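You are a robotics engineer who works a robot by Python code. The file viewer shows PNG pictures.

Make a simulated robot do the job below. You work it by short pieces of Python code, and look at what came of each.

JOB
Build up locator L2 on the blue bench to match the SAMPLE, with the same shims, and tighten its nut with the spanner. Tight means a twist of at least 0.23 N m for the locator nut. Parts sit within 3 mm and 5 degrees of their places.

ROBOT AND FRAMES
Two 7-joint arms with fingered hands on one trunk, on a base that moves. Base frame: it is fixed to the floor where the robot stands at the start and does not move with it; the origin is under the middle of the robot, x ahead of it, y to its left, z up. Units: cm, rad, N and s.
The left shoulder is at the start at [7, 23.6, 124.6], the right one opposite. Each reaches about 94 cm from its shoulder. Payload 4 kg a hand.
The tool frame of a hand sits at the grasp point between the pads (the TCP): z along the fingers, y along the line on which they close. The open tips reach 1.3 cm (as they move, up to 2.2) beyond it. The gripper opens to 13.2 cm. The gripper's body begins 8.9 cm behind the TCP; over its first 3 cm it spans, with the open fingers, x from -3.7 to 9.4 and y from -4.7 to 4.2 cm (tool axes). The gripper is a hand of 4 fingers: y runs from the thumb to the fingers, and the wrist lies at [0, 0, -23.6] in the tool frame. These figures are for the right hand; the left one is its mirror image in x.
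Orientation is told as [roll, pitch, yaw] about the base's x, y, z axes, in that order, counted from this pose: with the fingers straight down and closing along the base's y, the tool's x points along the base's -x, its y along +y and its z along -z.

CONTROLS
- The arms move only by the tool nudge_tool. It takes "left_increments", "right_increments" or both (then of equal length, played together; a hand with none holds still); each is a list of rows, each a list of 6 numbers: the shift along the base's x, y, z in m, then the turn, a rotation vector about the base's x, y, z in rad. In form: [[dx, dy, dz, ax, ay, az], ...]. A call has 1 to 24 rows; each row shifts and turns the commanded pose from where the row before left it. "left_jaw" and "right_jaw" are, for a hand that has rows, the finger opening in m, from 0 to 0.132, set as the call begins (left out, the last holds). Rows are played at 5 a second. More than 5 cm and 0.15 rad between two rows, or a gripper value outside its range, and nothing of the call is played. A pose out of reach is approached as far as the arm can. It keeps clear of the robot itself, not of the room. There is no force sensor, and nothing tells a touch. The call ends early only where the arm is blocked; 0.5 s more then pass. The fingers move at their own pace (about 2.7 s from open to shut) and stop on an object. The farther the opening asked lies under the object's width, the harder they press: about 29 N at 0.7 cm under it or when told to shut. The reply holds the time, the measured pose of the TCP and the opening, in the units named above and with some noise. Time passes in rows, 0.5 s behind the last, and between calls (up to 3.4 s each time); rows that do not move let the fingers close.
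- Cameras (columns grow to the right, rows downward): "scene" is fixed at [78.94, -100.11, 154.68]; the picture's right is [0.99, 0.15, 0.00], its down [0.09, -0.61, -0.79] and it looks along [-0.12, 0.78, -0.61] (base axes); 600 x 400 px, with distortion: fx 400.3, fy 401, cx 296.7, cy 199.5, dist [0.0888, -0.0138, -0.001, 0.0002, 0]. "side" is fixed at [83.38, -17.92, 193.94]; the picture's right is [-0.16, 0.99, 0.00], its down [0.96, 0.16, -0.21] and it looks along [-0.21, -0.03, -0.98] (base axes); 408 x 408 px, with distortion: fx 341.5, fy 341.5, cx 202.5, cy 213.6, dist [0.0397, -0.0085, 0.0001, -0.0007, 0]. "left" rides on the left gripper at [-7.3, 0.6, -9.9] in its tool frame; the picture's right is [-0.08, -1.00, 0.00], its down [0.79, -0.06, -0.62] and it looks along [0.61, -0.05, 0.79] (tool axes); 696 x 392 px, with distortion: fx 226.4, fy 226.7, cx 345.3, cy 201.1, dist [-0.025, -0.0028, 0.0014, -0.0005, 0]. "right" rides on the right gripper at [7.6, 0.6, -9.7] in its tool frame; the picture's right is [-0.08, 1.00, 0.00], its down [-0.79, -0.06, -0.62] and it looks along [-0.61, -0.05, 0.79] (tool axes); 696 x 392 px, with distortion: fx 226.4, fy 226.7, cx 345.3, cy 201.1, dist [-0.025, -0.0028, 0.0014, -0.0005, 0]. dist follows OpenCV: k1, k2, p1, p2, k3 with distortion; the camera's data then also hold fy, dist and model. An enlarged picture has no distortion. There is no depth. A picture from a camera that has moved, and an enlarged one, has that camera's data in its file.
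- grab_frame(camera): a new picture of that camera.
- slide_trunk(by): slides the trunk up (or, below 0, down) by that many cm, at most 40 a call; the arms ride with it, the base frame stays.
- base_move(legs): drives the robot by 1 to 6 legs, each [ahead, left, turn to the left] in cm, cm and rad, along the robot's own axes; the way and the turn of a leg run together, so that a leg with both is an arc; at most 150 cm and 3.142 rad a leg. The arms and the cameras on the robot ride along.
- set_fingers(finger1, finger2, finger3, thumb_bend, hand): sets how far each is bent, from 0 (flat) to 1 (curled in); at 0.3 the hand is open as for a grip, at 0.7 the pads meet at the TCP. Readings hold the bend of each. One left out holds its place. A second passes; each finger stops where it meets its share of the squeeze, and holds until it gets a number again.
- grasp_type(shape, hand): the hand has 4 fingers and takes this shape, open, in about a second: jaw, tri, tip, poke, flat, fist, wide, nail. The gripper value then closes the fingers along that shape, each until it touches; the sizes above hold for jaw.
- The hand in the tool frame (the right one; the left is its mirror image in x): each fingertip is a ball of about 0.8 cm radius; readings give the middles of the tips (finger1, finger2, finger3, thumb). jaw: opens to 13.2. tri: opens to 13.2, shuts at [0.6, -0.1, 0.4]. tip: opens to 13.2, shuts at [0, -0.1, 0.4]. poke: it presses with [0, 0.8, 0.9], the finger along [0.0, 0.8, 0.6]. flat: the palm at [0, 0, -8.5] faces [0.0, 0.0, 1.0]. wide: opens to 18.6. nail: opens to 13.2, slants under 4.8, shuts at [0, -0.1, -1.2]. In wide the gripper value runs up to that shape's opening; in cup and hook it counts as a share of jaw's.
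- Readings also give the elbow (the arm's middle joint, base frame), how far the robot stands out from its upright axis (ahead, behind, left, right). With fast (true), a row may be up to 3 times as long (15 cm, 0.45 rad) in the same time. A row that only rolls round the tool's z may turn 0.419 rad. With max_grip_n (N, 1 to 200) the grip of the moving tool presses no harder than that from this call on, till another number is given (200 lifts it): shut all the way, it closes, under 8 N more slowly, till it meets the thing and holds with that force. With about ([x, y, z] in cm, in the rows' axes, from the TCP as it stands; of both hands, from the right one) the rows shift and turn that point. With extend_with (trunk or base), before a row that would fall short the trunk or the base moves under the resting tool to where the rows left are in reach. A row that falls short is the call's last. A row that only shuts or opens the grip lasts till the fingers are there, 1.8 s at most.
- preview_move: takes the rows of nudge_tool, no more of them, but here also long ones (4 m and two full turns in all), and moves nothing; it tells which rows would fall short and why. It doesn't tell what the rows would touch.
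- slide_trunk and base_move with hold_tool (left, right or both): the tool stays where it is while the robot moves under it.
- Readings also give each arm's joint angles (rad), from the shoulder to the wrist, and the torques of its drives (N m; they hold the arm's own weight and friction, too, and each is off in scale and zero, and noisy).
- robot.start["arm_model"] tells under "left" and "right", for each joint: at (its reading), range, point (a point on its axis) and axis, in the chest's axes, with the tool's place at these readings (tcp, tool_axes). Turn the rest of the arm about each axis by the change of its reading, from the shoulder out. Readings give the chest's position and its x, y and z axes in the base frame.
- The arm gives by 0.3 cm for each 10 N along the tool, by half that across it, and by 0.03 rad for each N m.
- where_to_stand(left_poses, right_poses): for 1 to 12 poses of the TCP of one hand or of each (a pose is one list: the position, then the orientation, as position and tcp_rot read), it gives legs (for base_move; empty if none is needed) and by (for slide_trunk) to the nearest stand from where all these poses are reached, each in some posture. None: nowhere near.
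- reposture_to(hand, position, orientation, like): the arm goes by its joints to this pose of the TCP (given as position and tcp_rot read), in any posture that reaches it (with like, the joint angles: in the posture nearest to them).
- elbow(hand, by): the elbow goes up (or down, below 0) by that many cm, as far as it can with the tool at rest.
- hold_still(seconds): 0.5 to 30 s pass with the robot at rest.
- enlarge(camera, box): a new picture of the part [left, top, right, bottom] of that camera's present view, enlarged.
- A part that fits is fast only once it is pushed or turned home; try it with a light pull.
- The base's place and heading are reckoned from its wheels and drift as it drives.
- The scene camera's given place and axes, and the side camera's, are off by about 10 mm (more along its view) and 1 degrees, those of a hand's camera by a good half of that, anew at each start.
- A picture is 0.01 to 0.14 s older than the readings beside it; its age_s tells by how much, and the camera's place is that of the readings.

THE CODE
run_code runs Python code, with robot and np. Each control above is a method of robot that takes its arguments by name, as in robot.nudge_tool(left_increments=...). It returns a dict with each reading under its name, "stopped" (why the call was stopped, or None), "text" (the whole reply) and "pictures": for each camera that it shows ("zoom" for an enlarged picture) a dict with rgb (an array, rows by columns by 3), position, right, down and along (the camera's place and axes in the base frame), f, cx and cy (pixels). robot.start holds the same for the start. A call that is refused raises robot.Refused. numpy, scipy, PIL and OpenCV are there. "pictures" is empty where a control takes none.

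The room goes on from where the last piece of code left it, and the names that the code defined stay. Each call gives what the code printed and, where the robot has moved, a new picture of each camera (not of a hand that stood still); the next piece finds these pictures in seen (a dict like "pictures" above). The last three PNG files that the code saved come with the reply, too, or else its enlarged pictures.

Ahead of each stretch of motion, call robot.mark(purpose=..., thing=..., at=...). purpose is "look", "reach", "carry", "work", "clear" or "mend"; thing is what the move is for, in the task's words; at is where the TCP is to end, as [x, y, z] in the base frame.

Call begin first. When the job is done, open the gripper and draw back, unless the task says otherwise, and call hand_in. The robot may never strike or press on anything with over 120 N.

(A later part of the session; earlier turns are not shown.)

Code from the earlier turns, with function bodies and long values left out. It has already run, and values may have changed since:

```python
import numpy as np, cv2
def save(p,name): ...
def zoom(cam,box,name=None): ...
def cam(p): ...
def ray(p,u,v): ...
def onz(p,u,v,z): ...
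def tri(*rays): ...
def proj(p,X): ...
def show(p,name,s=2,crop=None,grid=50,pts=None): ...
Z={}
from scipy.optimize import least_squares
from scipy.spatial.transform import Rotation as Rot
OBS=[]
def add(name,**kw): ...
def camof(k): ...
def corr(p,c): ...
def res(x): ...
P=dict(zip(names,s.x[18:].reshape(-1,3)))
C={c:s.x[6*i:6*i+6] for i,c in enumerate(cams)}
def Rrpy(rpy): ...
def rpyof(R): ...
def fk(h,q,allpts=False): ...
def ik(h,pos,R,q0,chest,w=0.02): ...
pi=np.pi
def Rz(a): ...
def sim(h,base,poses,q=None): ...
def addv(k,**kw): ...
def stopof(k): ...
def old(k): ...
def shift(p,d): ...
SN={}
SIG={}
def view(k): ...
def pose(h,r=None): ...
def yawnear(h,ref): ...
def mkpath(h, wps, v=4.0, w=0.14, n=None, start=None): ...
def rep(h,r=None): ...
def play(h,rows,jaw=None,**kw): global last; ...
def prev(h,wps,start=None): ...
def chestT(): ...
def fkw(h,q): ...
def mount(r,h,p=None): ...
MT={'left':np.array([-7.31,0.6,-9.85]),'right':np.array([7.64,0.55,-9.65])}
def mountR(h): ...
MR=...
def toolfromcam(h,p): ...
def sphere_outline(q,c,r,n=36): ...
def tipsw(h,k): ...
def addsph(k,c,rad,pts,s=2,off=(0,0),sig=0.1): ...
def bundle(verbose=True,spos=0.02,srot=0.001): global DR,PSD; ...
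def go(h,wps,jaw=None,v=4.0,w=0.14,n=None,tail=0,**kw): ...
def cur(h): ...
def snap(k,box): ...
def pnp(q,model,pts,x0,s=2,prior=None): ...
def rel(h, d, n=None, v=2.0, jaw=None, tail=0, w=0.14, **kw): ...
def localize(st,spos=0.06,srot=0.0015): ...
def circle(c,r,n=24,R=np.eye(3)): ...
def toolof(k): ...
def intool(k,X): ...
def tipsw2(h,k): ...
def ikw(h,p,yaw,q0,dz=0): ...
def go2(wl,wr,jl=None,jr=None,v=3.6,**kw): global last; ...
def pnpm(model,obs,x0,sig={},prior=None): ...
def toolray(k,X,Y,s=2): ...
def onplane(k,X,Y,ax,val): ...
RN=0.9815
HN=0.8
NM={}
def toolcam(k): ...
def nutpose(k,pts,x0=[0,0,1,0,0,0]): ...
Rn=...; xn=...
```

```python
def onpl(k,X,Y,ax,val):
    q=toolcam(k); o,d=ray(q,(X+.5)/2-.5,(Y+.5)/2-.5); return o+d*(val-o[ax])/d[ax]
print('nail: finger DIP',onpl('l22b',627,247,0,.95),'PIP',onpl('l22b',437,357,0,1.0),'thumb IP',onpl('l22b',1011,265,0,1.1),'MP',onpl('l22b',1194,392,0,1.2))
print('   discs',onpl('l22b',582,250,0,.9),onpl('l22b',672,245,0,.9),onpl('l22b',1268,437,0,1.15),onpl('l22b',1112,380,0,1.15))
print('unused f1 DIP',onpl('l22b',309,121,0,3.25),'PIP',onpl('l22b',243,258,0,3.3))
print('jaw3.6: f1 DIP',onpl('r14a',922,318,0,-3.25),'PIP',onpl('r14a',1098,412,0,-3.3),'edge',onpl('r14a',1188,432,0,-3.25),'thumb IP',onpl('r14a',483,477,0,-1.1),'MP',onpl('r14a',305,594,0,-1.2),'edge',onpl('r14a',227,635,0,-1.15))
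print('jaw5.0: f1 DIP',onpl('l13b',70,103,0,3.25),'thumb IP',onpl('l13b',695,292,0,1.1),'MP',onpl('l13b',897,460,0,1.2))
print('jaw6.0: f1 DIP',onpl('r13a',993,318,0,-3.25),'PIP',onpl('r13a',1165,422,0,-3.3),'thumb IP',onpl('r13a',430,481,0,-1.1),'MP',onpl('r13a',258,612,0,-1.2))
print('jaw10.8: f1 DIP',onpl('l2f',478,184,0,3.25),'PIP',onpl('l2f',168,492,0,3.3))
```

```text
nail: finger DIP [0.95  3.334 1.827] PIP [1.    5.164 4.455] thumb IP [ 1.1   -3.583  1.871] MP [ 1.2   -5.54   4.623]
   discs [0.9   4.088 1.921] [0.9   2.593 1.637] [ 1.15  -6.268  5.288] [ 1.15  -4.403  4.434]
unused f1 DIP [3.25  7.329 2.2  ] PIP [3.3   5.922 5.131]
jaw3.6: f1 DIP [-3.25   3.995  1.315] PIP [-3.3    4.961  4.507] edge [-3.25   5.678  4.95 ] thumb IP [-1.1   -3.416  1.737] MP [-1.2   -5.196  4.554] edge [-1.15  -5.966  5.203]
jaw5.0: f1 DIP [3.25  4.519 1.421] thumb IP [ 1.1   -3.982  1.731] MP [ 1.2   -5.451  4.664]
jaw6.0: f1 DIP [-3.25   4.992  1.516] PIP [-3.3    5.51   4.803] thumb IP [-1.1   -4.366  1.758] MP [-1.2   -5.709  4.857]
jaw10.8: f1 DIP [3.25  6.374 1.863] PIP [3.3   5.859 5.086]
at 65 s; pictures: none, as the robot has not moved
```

```python
STUD=P['stud'].copy(); STUD[:2]=((P['dA']+P['dB']+2*P['stud'])/4)[:2]; print(STUD,P['stud'])
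def tilt_for(up):
    # roll, pitch (at yaw 0) that bring 'up' onto z
    f=lambda x:(Rot.from_euler('xyz',[x[0],x[1],0]).as_matrix()@up)[:2]
    return least_squares(f,[0,0]).x
nb=xn[:3]+Rn@[0,0,-HN]; rp=tilt_for(Rn[:,2]); print(nb,rp)
def tcp_for(target,yaw,rp,vec): return np.array(target)-Rot.from_euler('xyz',[rp[0],rp[1],yaw]).as_matrix()@vec
y0=4.55
Th=tcp_for(STUD+[0,0,1.0],y0,rp,nb); print(Th)
wps=[[70,-5,95,3.0,rp[0]*.2,0],[83,-20,102.3,4.0,rp[0]*.7,0],[Th[0]-.4,Th[1],100.6,y0,*rp],[*Th,y0,*rp]]
prev('left',wps+[[*(tcp_for(STUD,y,rp,nb)),y,*rp] for y in np.linspace(y0,.9,8)])
```

```text
[ 91.339 -23.307  97.846] [ 91.333 -23.305  97.846]
[-0.154 -0.097 -0.017] [-0.241 -0.007]
[ 91.411 -23.475  98.84 ]
every row is in reach
left fingertips at the last pose, as now bent (base frame): [[86.6, -16.5, 95.8], [90.3, -22.4, 98.7], [83.0, -19.5, 96.0], [92.5, -24.1, 99.6]]
at 65 s; pictures: scene, side
```

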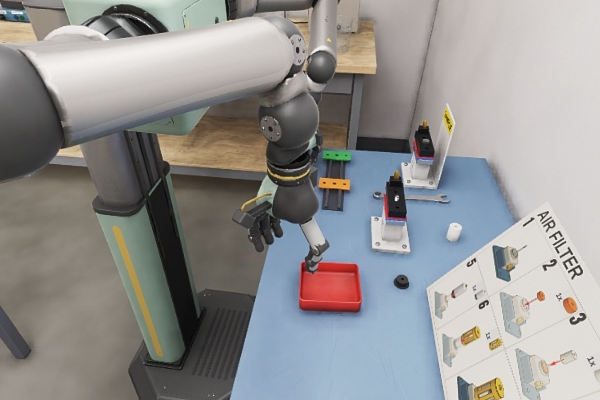

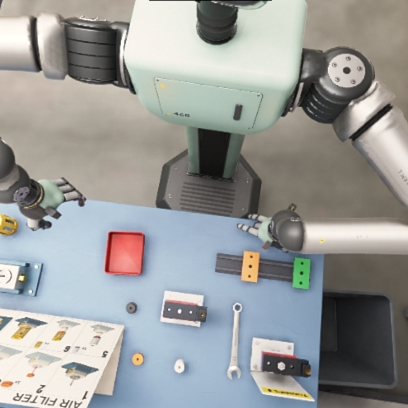

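```python
robot.mark(purpose='carry',thing='locator nut',at=[float(x) for x in Th])
go('left',wps,v=3.0,w=0.13)
snap('l23a',[282,180,398,245]); show(Z['l23a'],'a.png',2)
snap('l23b',[220,40,470,300]); show(Z['l23b'],'b.png',2)
Z['sc23']=zoom('scene',[368,172,428,212]); show(Z['sc23'],'c.png',2)
```

```text
t 69.7 stop None left [91.48, -23.69, 98.82] [-0.245, -0.008, -1.73] w 1.2 
 q [1.775, -0.131, -2.199, 1.012, -1.239, 0.716, 2.539] tq [21.35, 3.44, 5.11, -4.05, -0.19, -0.08, -0.2] 
 tips [[-2.28, 8.3, 0.08], [-0.06, 1.24, -1.2], [2.33, 9.25, -0.31], [-0.05, -1.63, -1.28]] bend [0.22, 0.73, 0.12, 0.55] chest [35.93, -22.6, 133.37]
 cam pose [ 91.528 -23.69   98.805   4.553  -0.242  -0.008] err [ 0.117 -0.216 -0.035  0.003 -0.002 -0.001]
at 70 s; pictures: scene, left, side, a.png, b.png, c.png
```

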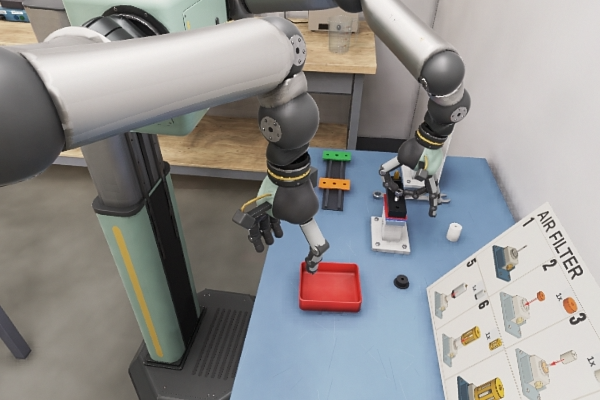

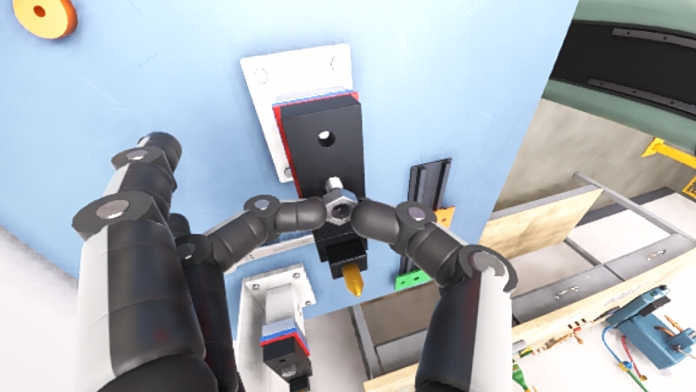

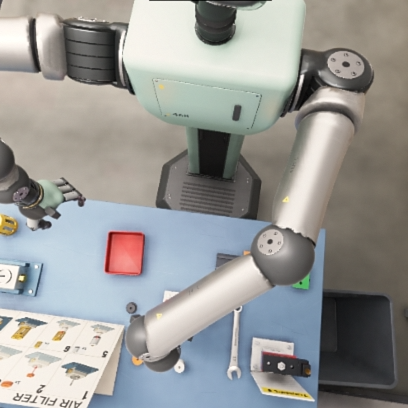

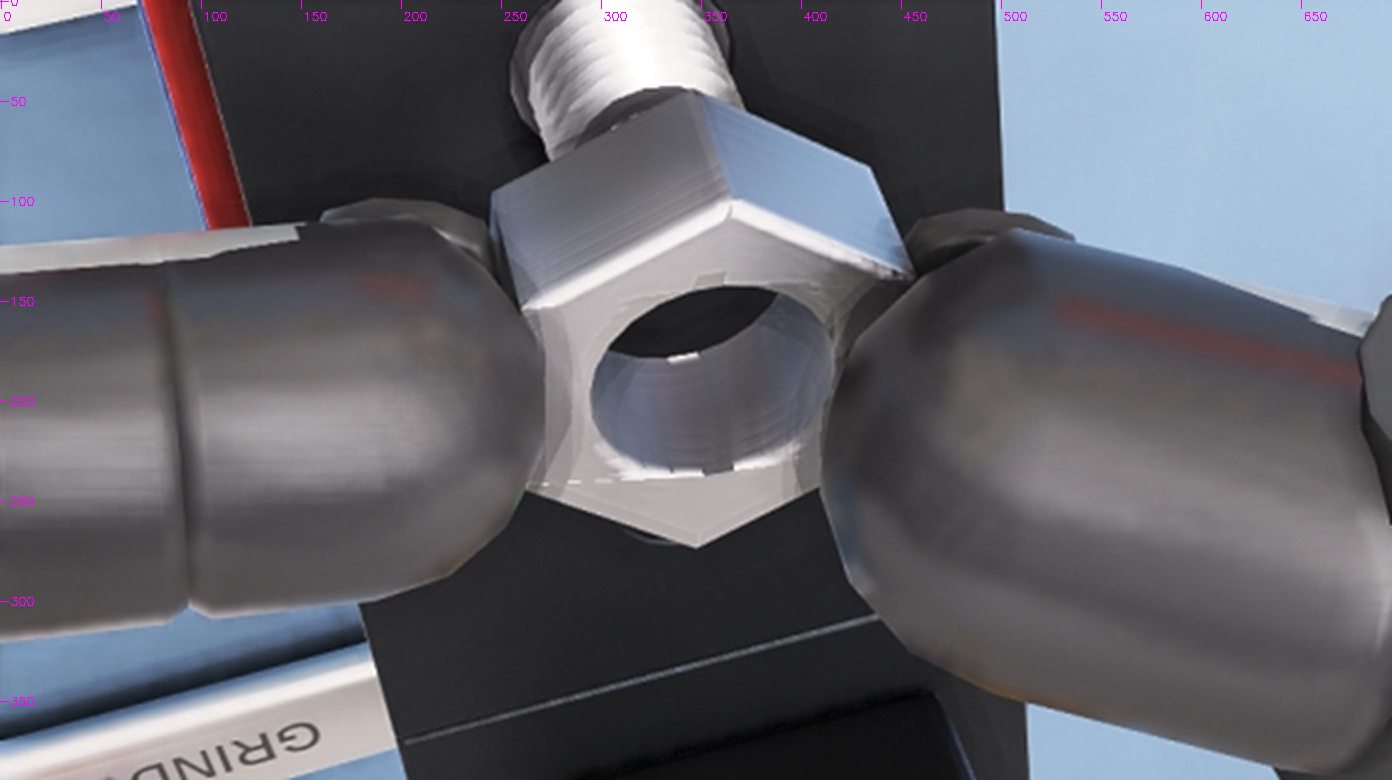

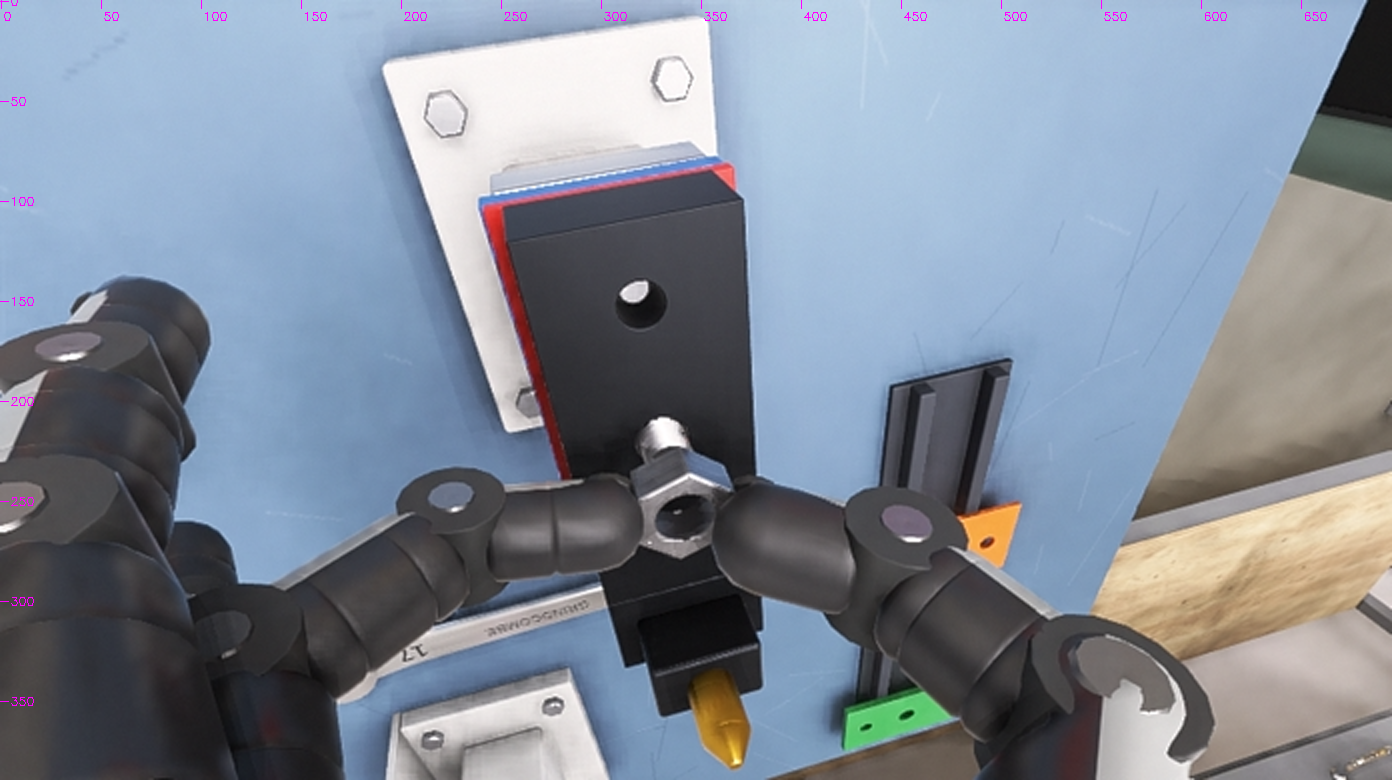

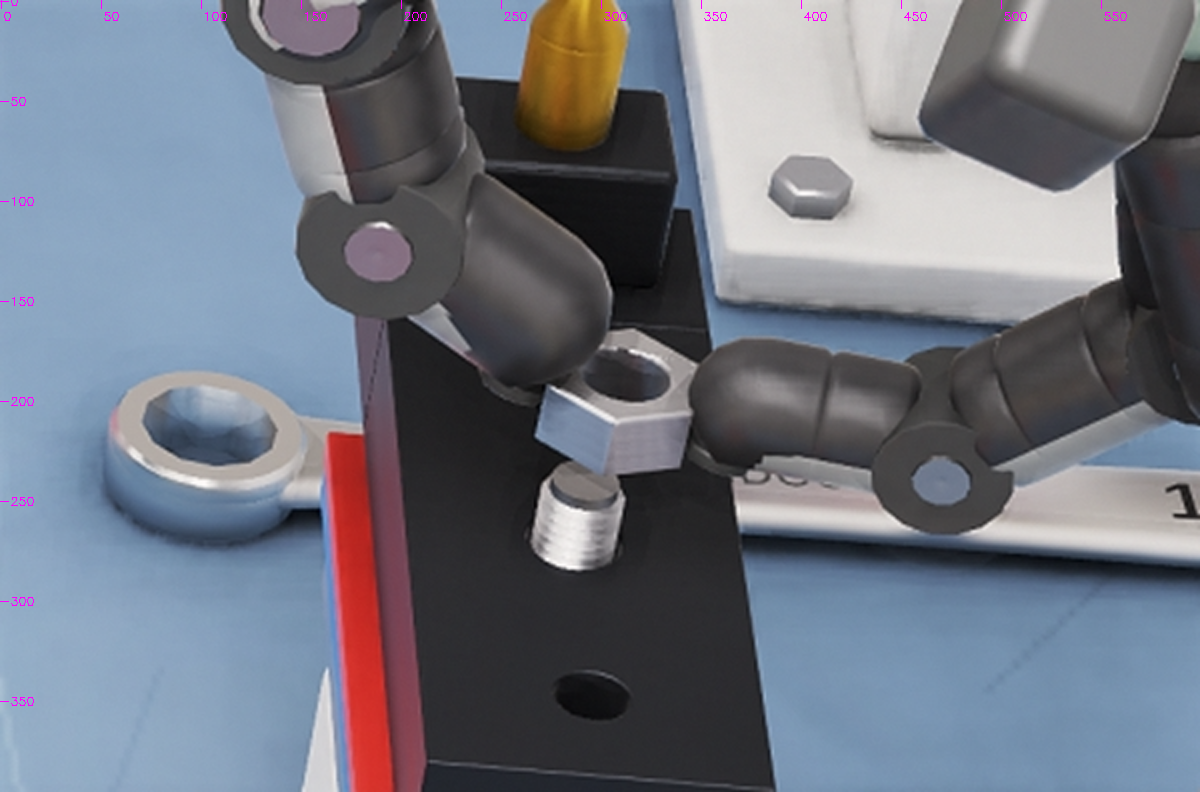

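```python
snap('r23a',[320,285,400,335]); show(Z['r23a'],'a.png',2)
addv('l23b',b10=(444,115),b00=(673,79),dA=(635,290),Sb10=(432,741),Sb00=(554,707),grn2=(866,727),grn1=(907,715),yel2=(988,542))
addv('sc23',stud=(586,488))
bundle(False,spos=0.05,srot=0.0012); print(SN['l23'],C['left'],P['stud'],P['dA'],P['dB'])
oL={'l23a':dict(t0=(732,202),t1=(523,309),t3=(697,548),b0=(694,90),b1=(492,192),b5=(870,166),c=(711,380),t5=(915,277))}
oS={'sc23':dict(t0=(612,421),t1=(691,413),b0=(607,474),b5=(536,435),b1=(682,467),t3=(634,328),c=(625,374))}
def rept(x):
    R=Rot.from_euler('xyz',x[3:]).as_matrix(); b=x[:3]+R@[0,0,-HN]; print('   bottom',b,'to stud',P['stud']-b,'up',R[:,2]); return b
for o in (oL,{**oL,**oS}): rept(pnpm(NM,o,[91.3,-23.3,99.6,0,0,4.55],sig={'sc23':1.2,'l23a':1.2}))
```

```text
[-0.023  0.014  0.021 -0.001 -0.001  0.   ] [ 0.273 -0.312  0.178 -0.003  0.015 -0.   ] [ 91.352 -23.31   97.817] [ 91.42  -26.308  96.154] [ 91.254 -20.32   96.158]
 pnp [ 91.501 -23.468  99.537  -0.03   -0.005   4.553] sd [0.008 0.034 0.04  0.009 0.009 0.006] maxres 1.0519358392335696
   bottom [ 91.477 -23.468  98.737] to stud [-0.126  0.158 -0.92 ] up [0.03 0.   1.  ]
 pnp [ 91.52  -23.559  99.647  -0.022  -0.01    4.55 ] sd [0.005 0.018 0.02  0.008 0.008 0.006] maxres 1.871889444507152
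   bottom [ 91.501 -23.564  98.848] to stud [-0.149  0.254 -1.031] up [0.023 0.006 1.   ]
at 70 s; pictures: a.png
```

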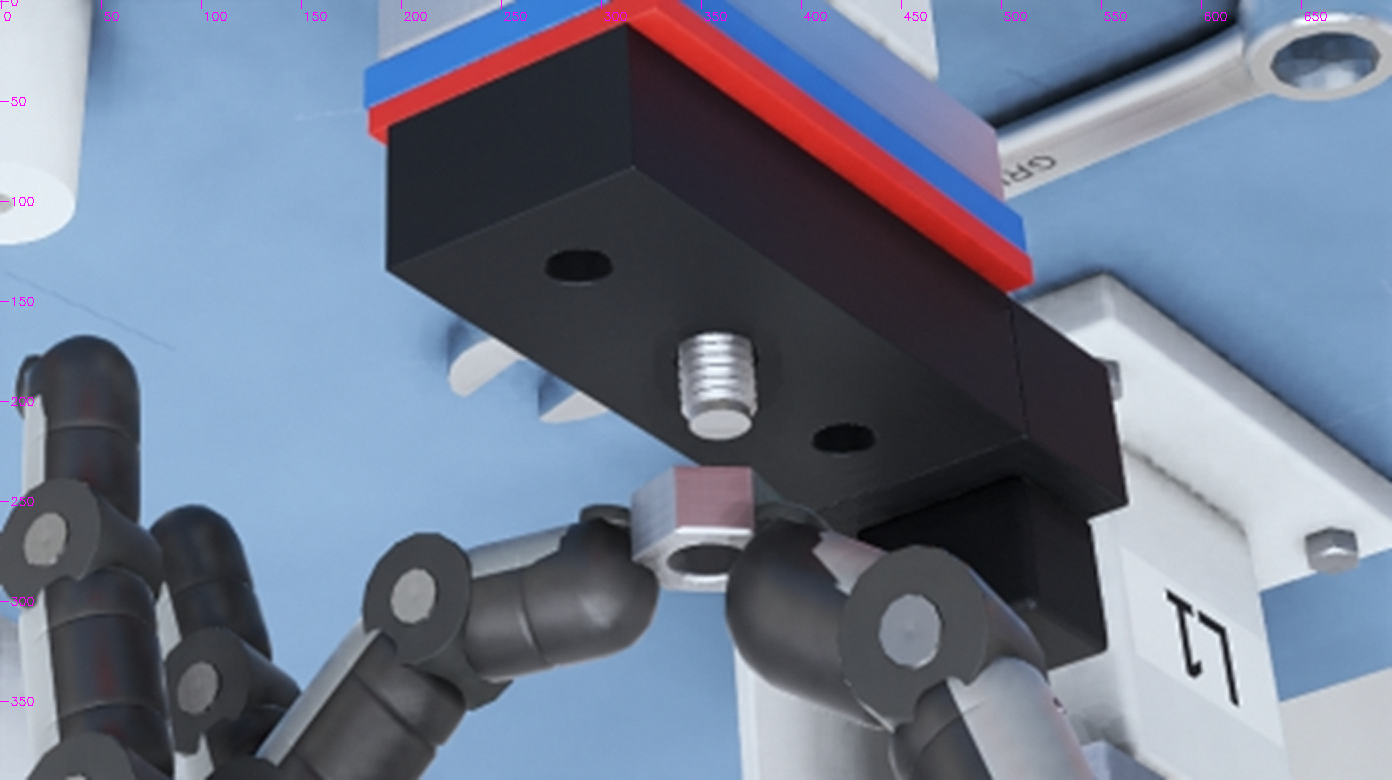

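```python
addv('r23a',stud=(721,424),ring=(1325,60),Sb01=(1334,557)); SIG['r23a']=1.2
localize('r23')
for k in('r23a','sc23'): print(k,(proj(view(k),P['stud'])[0]+.5)*2-.5)
oRt={'r23a':dict(b0=(675,466),b5=(753,467),t0=(676,529),t5=(753,529),b1=(632,492),t1=(633,552),c=(713,561))}
sg={'sc23':1.2,'l23a':1.2,'r23a':1.0}
for o in ({**oL,**oRt},{**oRt,**oS},{**oL,**oRt,**oS}): xw=pnpm(NM,o,[91.3,-23.3,99.6,0,0,4.55],sig=sg); bw=rept(xw)
q=view('l23a'); show(Z['l23a'],'a.png',2,pts=np.vstack([proj(q,circle(P['stud'],.42)),proj(q,circle(P['stud']-[0,0,.09],.5)),proj(q,circle([*P['stud'][:2],96.92],.6))]))
```

```text
loc r23 [-0.064 -0.057  0.01  -0.     0.001  0.001] res [-1.665 -1.382  0.742  0.365  0.898  0.993]
r23a [717.004 420.683]
sc23 [584.565 484.78 ]
 pnp [ 91.503 -23.481  99.56   -0.033  -0.007   4.554] sd [0.004 0.01  0.011 0.007 0.008 0.006] maxres 2.430592713556507
   bottom [ 91.476 -23.482  98.76 ] to stud [-0.125  0.173 -0.943] up [0.034 0.002 0.999]
 pnp [ 91.555 -23.349  99.524  -0.032  -0.001   4.557] sd [0.014 0.03  0.021 0.012 0.017 0.014] maxres 2.400188271151478
   bottom [ 91.53  -23.345  98.724] to stud [-0.178  0.036 -0.907] up [ 0.031 -0.004  0.999]
 pnp [ 91.507 -23.493  99.579  -0.027  -0.005   4.551] sd [0.004 0.01  0.01  0.007 0.008 0.006] maxres 2.937393517965461
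   bottom [ 91.485 -23.494  98.779] to stud [-0.133  0.184 -0.962] up [0.028 0.001 1.   ]
at 70 s; pictures: a.png
```

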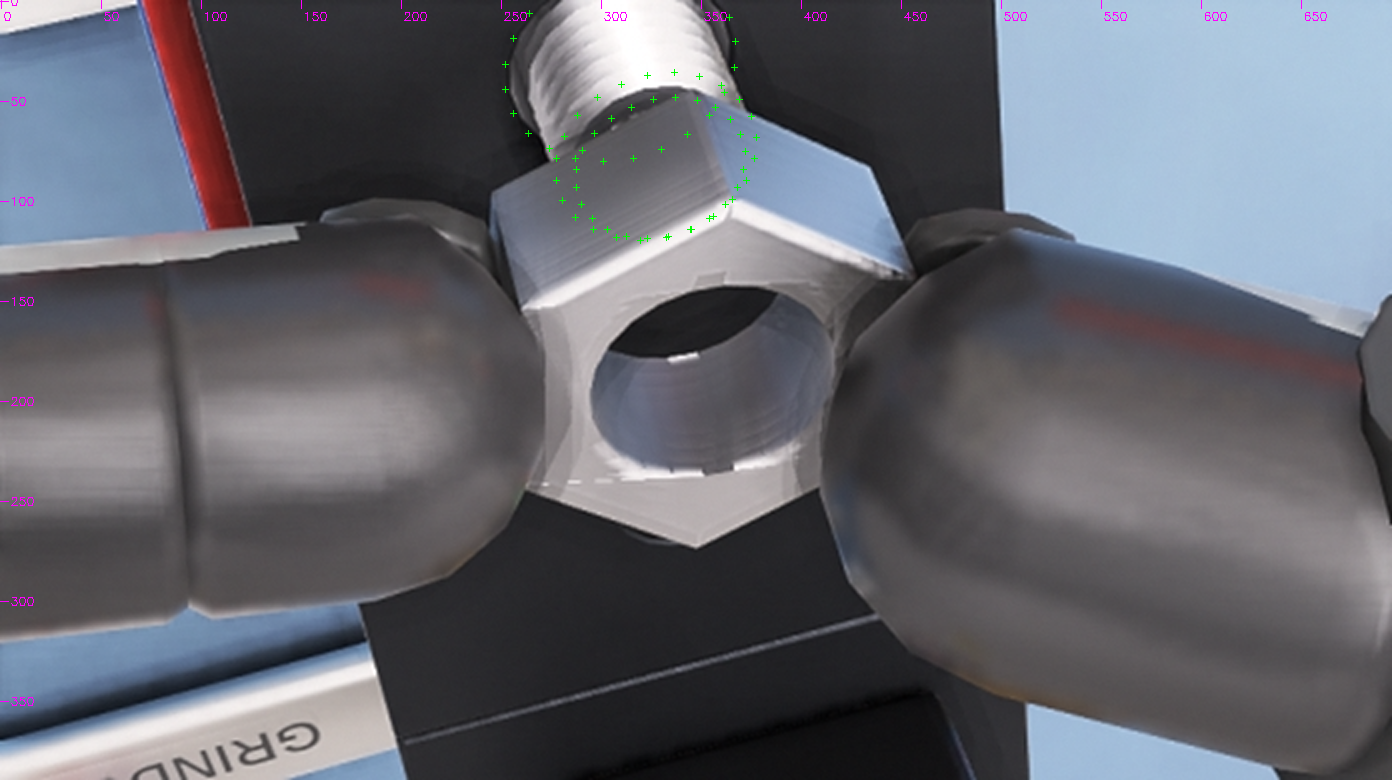

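```python
play('left',[[-0.0008,0.0011,-0.0035,0,-0.015,0],[-0.00055,0.0008,-0.004,0,-0.012,0]],about=[0,0.15,0]); rep('left'); print(cur('left'))
def looks(n):
    snap('r%da'%n,[330,290,394,330]); Z['sc%d'%n]=zoom('scene',[368,172,428,212]); snap('l%da'%n,[282,170,398,245])
    show(Z['r%da'%n],'a.png',2); show(Z['sc%d'%n],'b.png',2); show(Z['l%da'%n],'c.png',2)
looks(24)
```

```text
t 70.3 stop None left [91.33, -23.44, 98.09] [-0.22, 0.001, -1.732] w 1.2 
 q [1.768, -0.108, -2.18, 1.054, -1.229, 0.66, 2.567] tq [21.15, 2.46, 4.59, -4.34, -0.08, 0.12, -0.18] 
 tips [[-2.28, 8.3, 0.08], [-0.06, 1.24, -1.2], [2.33, 9.25, -0.31], [-0.05, -1.63, -1.28]] bend [0.22, 0.73, 0.12, 0.55] chest [35.92, -22.56, 133.37]
[ 91.353 -23.47   98.121   4.551  -0.219   0.001]
at 70 s; pictures: scene, left, side, a.png, b.png, c.png
```

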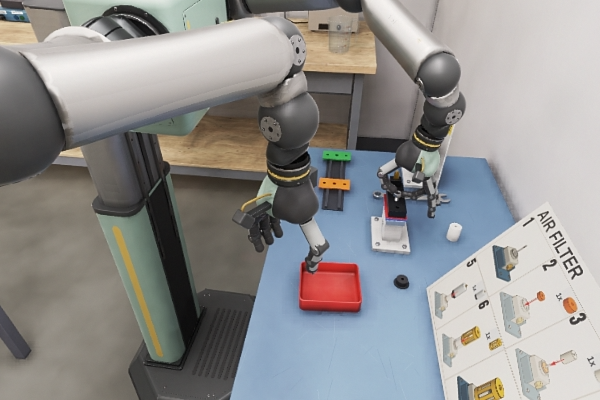

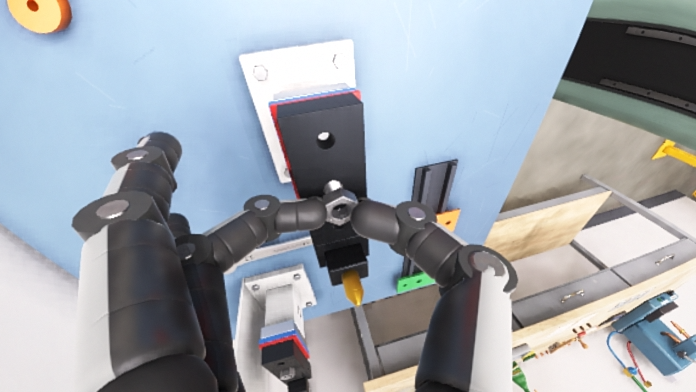

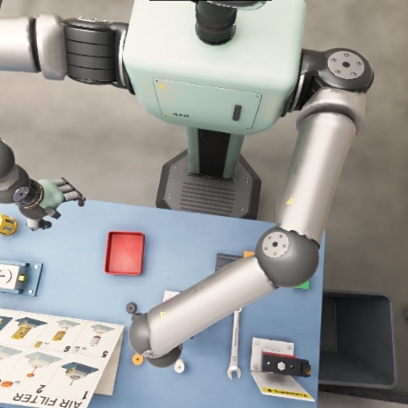

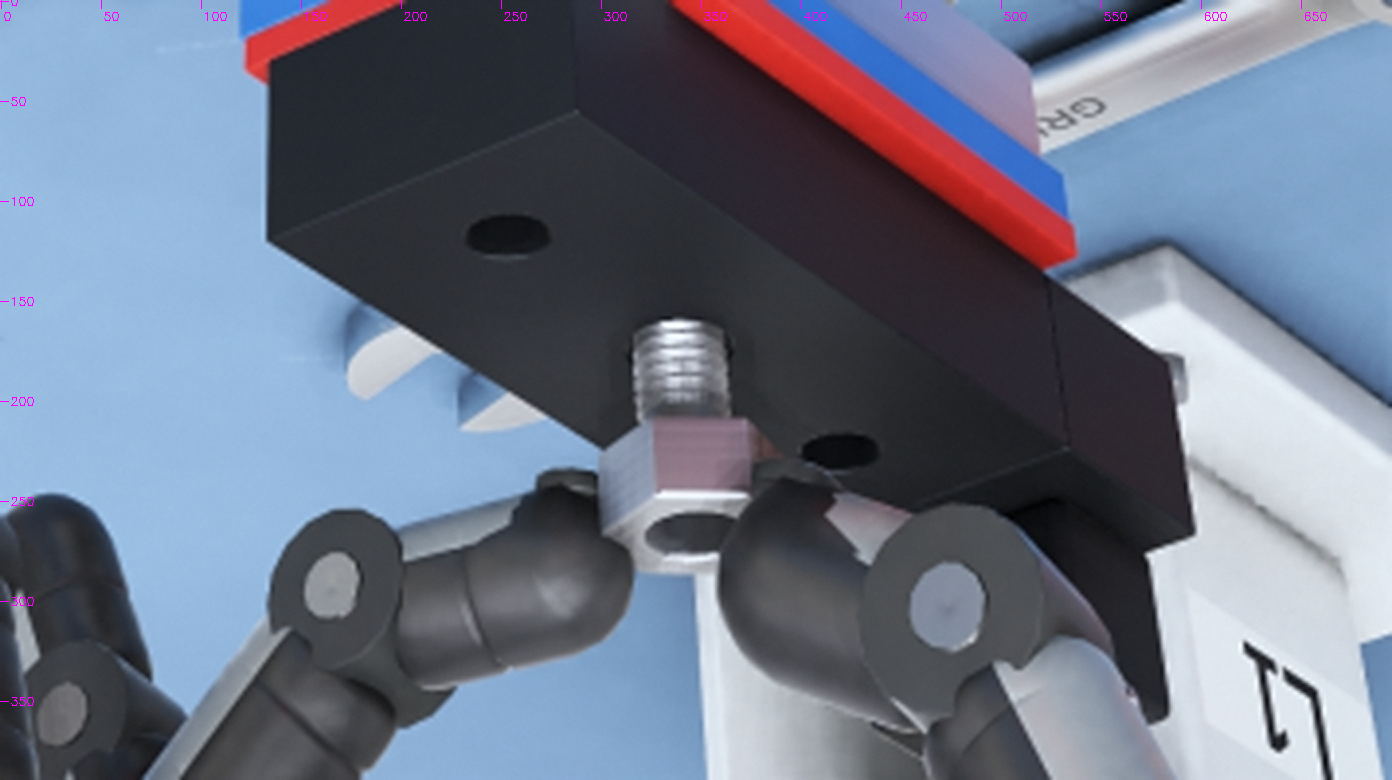

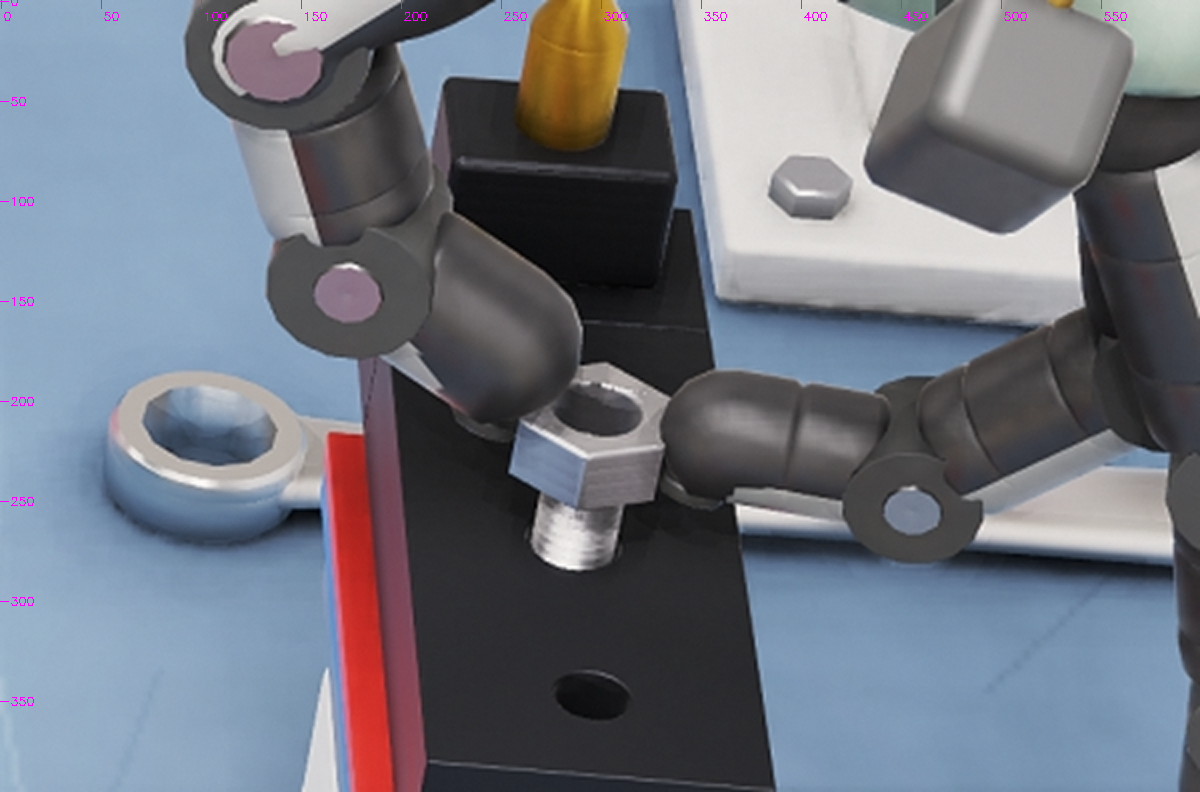

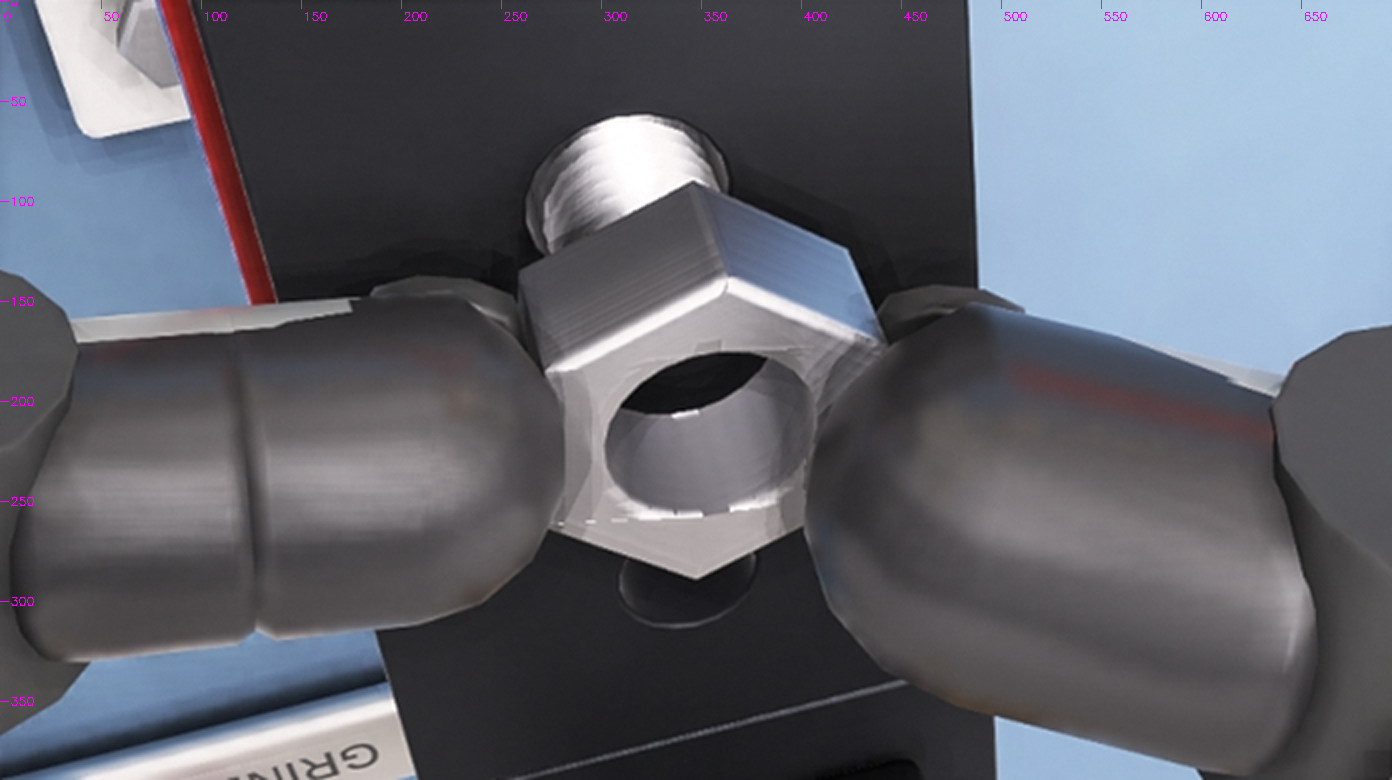

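```python
view0=view
RP=view0('r23a')
ANC={'r':((np.array([721,424.])+.5)/2-.5-proj(RP,P['stud'])[0])/RP['f'],'sc':((np.array([586,488.])+.5)/2-.5-proj(view0('sc23'),P['stud'])[0])/Z['sc23']['f']}
import re
def view(k):
    m=re.match(r'(r|sc)(\d+)',k)
    if m and int(m.group(2))>=24:
        if m.group(1)=='r':
            q=dict(Z[k]); q.update({a:RP[a] for a in('position','right','down','along')})
        else: q=view0(k)
        q['cx']=q['cx']+ANC[m.group(1)][0]*q['f']; q['cy']=q['cy']+ANC[m.group(1)][1]*q['f']; return q
    return view0(k)
snap('l24b',[220,30,470,300]); show(Z['l24b'],'a.png',2)
oRt={'r24a':dict(b0=(653,418),b5=(747,419),t0=(656,492),t5=(750,492),b1=(599,452),t1=(602,525),c=(700,533))}
oS={'sc24':dict(t0=(585,456),t1=(664,445),b0=(580,509),b5=(509,472),b1=(655,500),t3=(605,362),c=(597,409))}
xw=pnpm(NM,{**oRt,**oS},[91.3,-23.3,98.9,0,0,4.55],sig={'r24a':1.2,'sc24':1.2}); bw=rept(xw)
```

```text
pnp [ 91.331 -23.223  98.85   -0.01    0.038   4.578] sd [0.014 0.03  0.021 0.012 0.017 0.014] maxres 4.178283186436715
   bottom [ 91.327 -23.192  98.051] to stud [ 0.024 -0.118 -0.234] up [ 0.005 -0.039  0.999]
at 70 s; pictures: a.png
```

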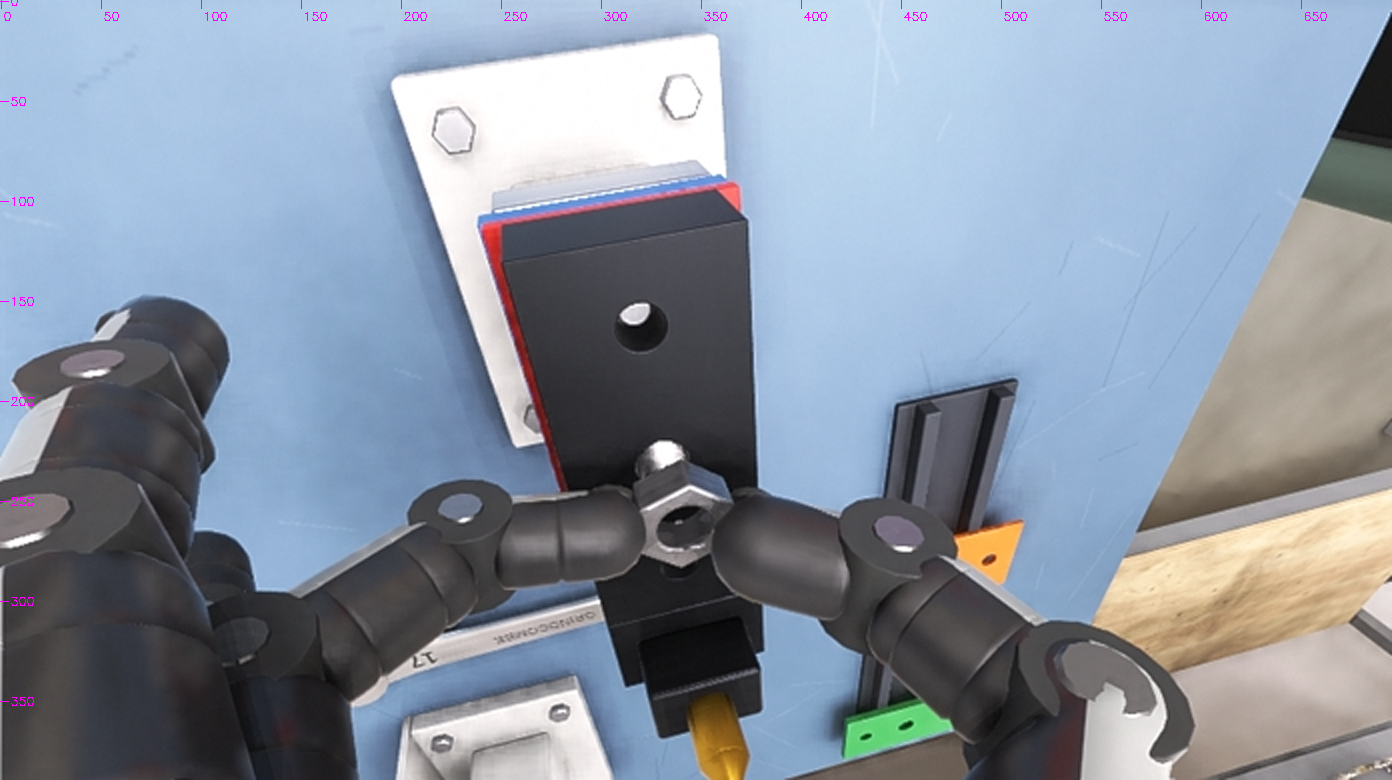

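```python
addv('l24b',b10=(452,131),b00=(682,97),dA=(634,313),Sb10=(442,745),Sb00=(561,713),grn2=(866,737),grn1=(907,725),yel2=(989,559))
localize('l24')
oL={'l24a':dict(t0=(726,281),t1=(545,373),t3=(697,579),b0=(694,181),b1=(519,270),b5=(847,249),c=(709,433),t5=(886,346))}
sg={'r24a':1.2,'sc24':1.2,'l24a':1.2}
for o in (oL,{**oL,**oRt},{**oL,**oS},{**oL,**oRt,**oS}): xw=pnpm(NM,o,[91.3,-23.3,98.9,0,0,4.55],sig=sg); bw=rept(xw)
```

```text
loc l24 [-0.038 -0.082  0.399 -0.005 -0.014  0.006] res [  2.759  -1.019   4.845  -4.17    4.46   -2.956   7.27    1.007   6.453   1.629   8.25   -0.884   8.051  -0.513 -55.191  15.41 ]
 pnp [ 91.427 -23.071  98.508  -0.007  -0.001   4.54 ] sd [0.008 0.04  0.046 0.01  0.01  0.007] maxres 1.1092870802873023
   bottom [ 91.421 -23.071  97.708] to stud [-0.07  -0.239  0.109] up [0.007 0.    1.   ]
 pnp [ 91.446 -23.222  98.705  -0.006  -0.017   4.539] sd [0.005 0.011 0.011 0.008 0.009 0.007] maxres 3.850481246849995
   bottom [ 91.439 -23.234  97.906] to stud [-0.088 -0.076 -0.089] up [0.009 0.015 1.   ]
 pnp [ 91.435 -23.246  98.748   0.006  -0.01    4.541] sd [0.005 0.021 0.023 0.009 0.009 0.007] maxres 6.450383017942822
   bottom [ 91.438 -23.254  97.948] to stud [-0.087 -0.055 -0.131] up [-0.004  0.011  1.   ]
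 pnp [ 91.43  -23.223  98.735  -0.001  -0.01    4.542] sd [0.004 0.011 0.011 0.007 0.008 0.006] maxres 6.449583089633204
   bottom [ 91.428 -23.231  97.935] to stud [-0.076 -0.079 -0.118] up [0.003 0.01  1.   ]
at 70 s; pictures: none, as the robot has not moved
```

```python
OBS[:]=[(('yel0',)+o[1:]) if (o[0]=='yel2' and o[1] in('l23b','l24b')) else o for o in OBS]
localize('l23'); localize('l24')
for o in (oL,{**oL,**oRt},{**oL,**oS},{**oL,**oRt,**oS}): xw=pnpm(NM,o,[91.3,-23.3,98.9,0,0,4.55],sig=sg); bw=rept(xw)
```

```text
loc l23 [-0.019  0.007  0.025 -0.001 -0.001 -0.   ] res [ 0.414  0.397  0.595  0.501 -0.673 -0.897  0.483  0.891 -0.044  0.966 -0.118 -0.491 -0.37  -0.663 -0.55   0.042]
 loc l24 [-0.006  0.005  0.059 -0.001  0.    -0.001] res [ 0.328  1.234  0.243  0.71  -0.55  -1.286  0.526  0.046 -0.141  0.892  0.096 -0.858 -0.432 -0.366  0.215  0.148]
 pnp [ 91.279 -23.238  98.833  -0.013  -0.002   4.555] sd [0.008 0.04  0.046 0.01  0.01  0.007] maxres 1.1092870734083486
   bottom [ 91.268 -23.238  98.033] to stud [ 0.084 -0.071 -0.216] up [0.014 0.    1.   ]
 pnp [ 91.289 -23.277  98.862  -0.018   0.003   4.559] sd [0.005 0.011 0.011 0.008 0.009 0.007] maxres 3.476925061656478
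   bottom [ 91.275 -23.273  98.063] to stud [ 0.076 -0.037 -0.246] up [ 0.017 -0.006  1.   ]
 pnp [ 91.299 -23.369  98.994  -0.003  -0.01    4.553] sd [0.005 0.02  0.022 0.009 0.009 0.007] maxres 2.310444107993159
   bottom [ 91.295 -23.377  98.194] to stud [ 0.057  0.067 -0.377] up [0.004 0.01  1.   ]
 pnp [ 91.29  -23.29   98.89   -0.01    0.006   4.557] sd [0.004 0.01  0.011 0.008 0.009 0.006] maxres 4.621085974749614
   bottom [ 91.283 -23.284  98.09 ] to stud [ 0.068 -0.026 -0.273] up [ 0.009 -0.007  1.   ]
at 70 s; pictures: none, as the robot has not moved
```

```python
robot.mark(purpose='work',thing='locator nut',at=[91.4,-23.5,97.6])
play('left',[[0.00055,-0.0002,-0.0012,0,0,0],[0,0,-0.0016,0,0,0],[0,0,-0.0016,0,0,0]]); rep('left'); print(cur('left'))
looks(25)
```

```text
t 71.2 stop None left [91.56, -23.33, 97.69] [-0.221, 0.001, -1.728] w 1.19 
 q [1.758, -0.113, -2.185, 1.042, -1.223, 0.66, 2.564] tq [20.54, 3.41, 5.19, -4.49, -0.03, -0.24, -0.25] 
 tips [[-2.28, 8.3, 0.08], [-0.06, 1.24, -1.2], [2.33, 9.25, -0.31], [-0.05, -1.63, -1.28]] bend [0.22, 0.73, 0.12, 0.55] chest [35.91, -22.59, 133.37]
[ 91.454 -23.421  97.653   4.554  -0.221   0.   ]
at 71 s; pictures: scene, left, side, a.png, b.png, c.png
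```

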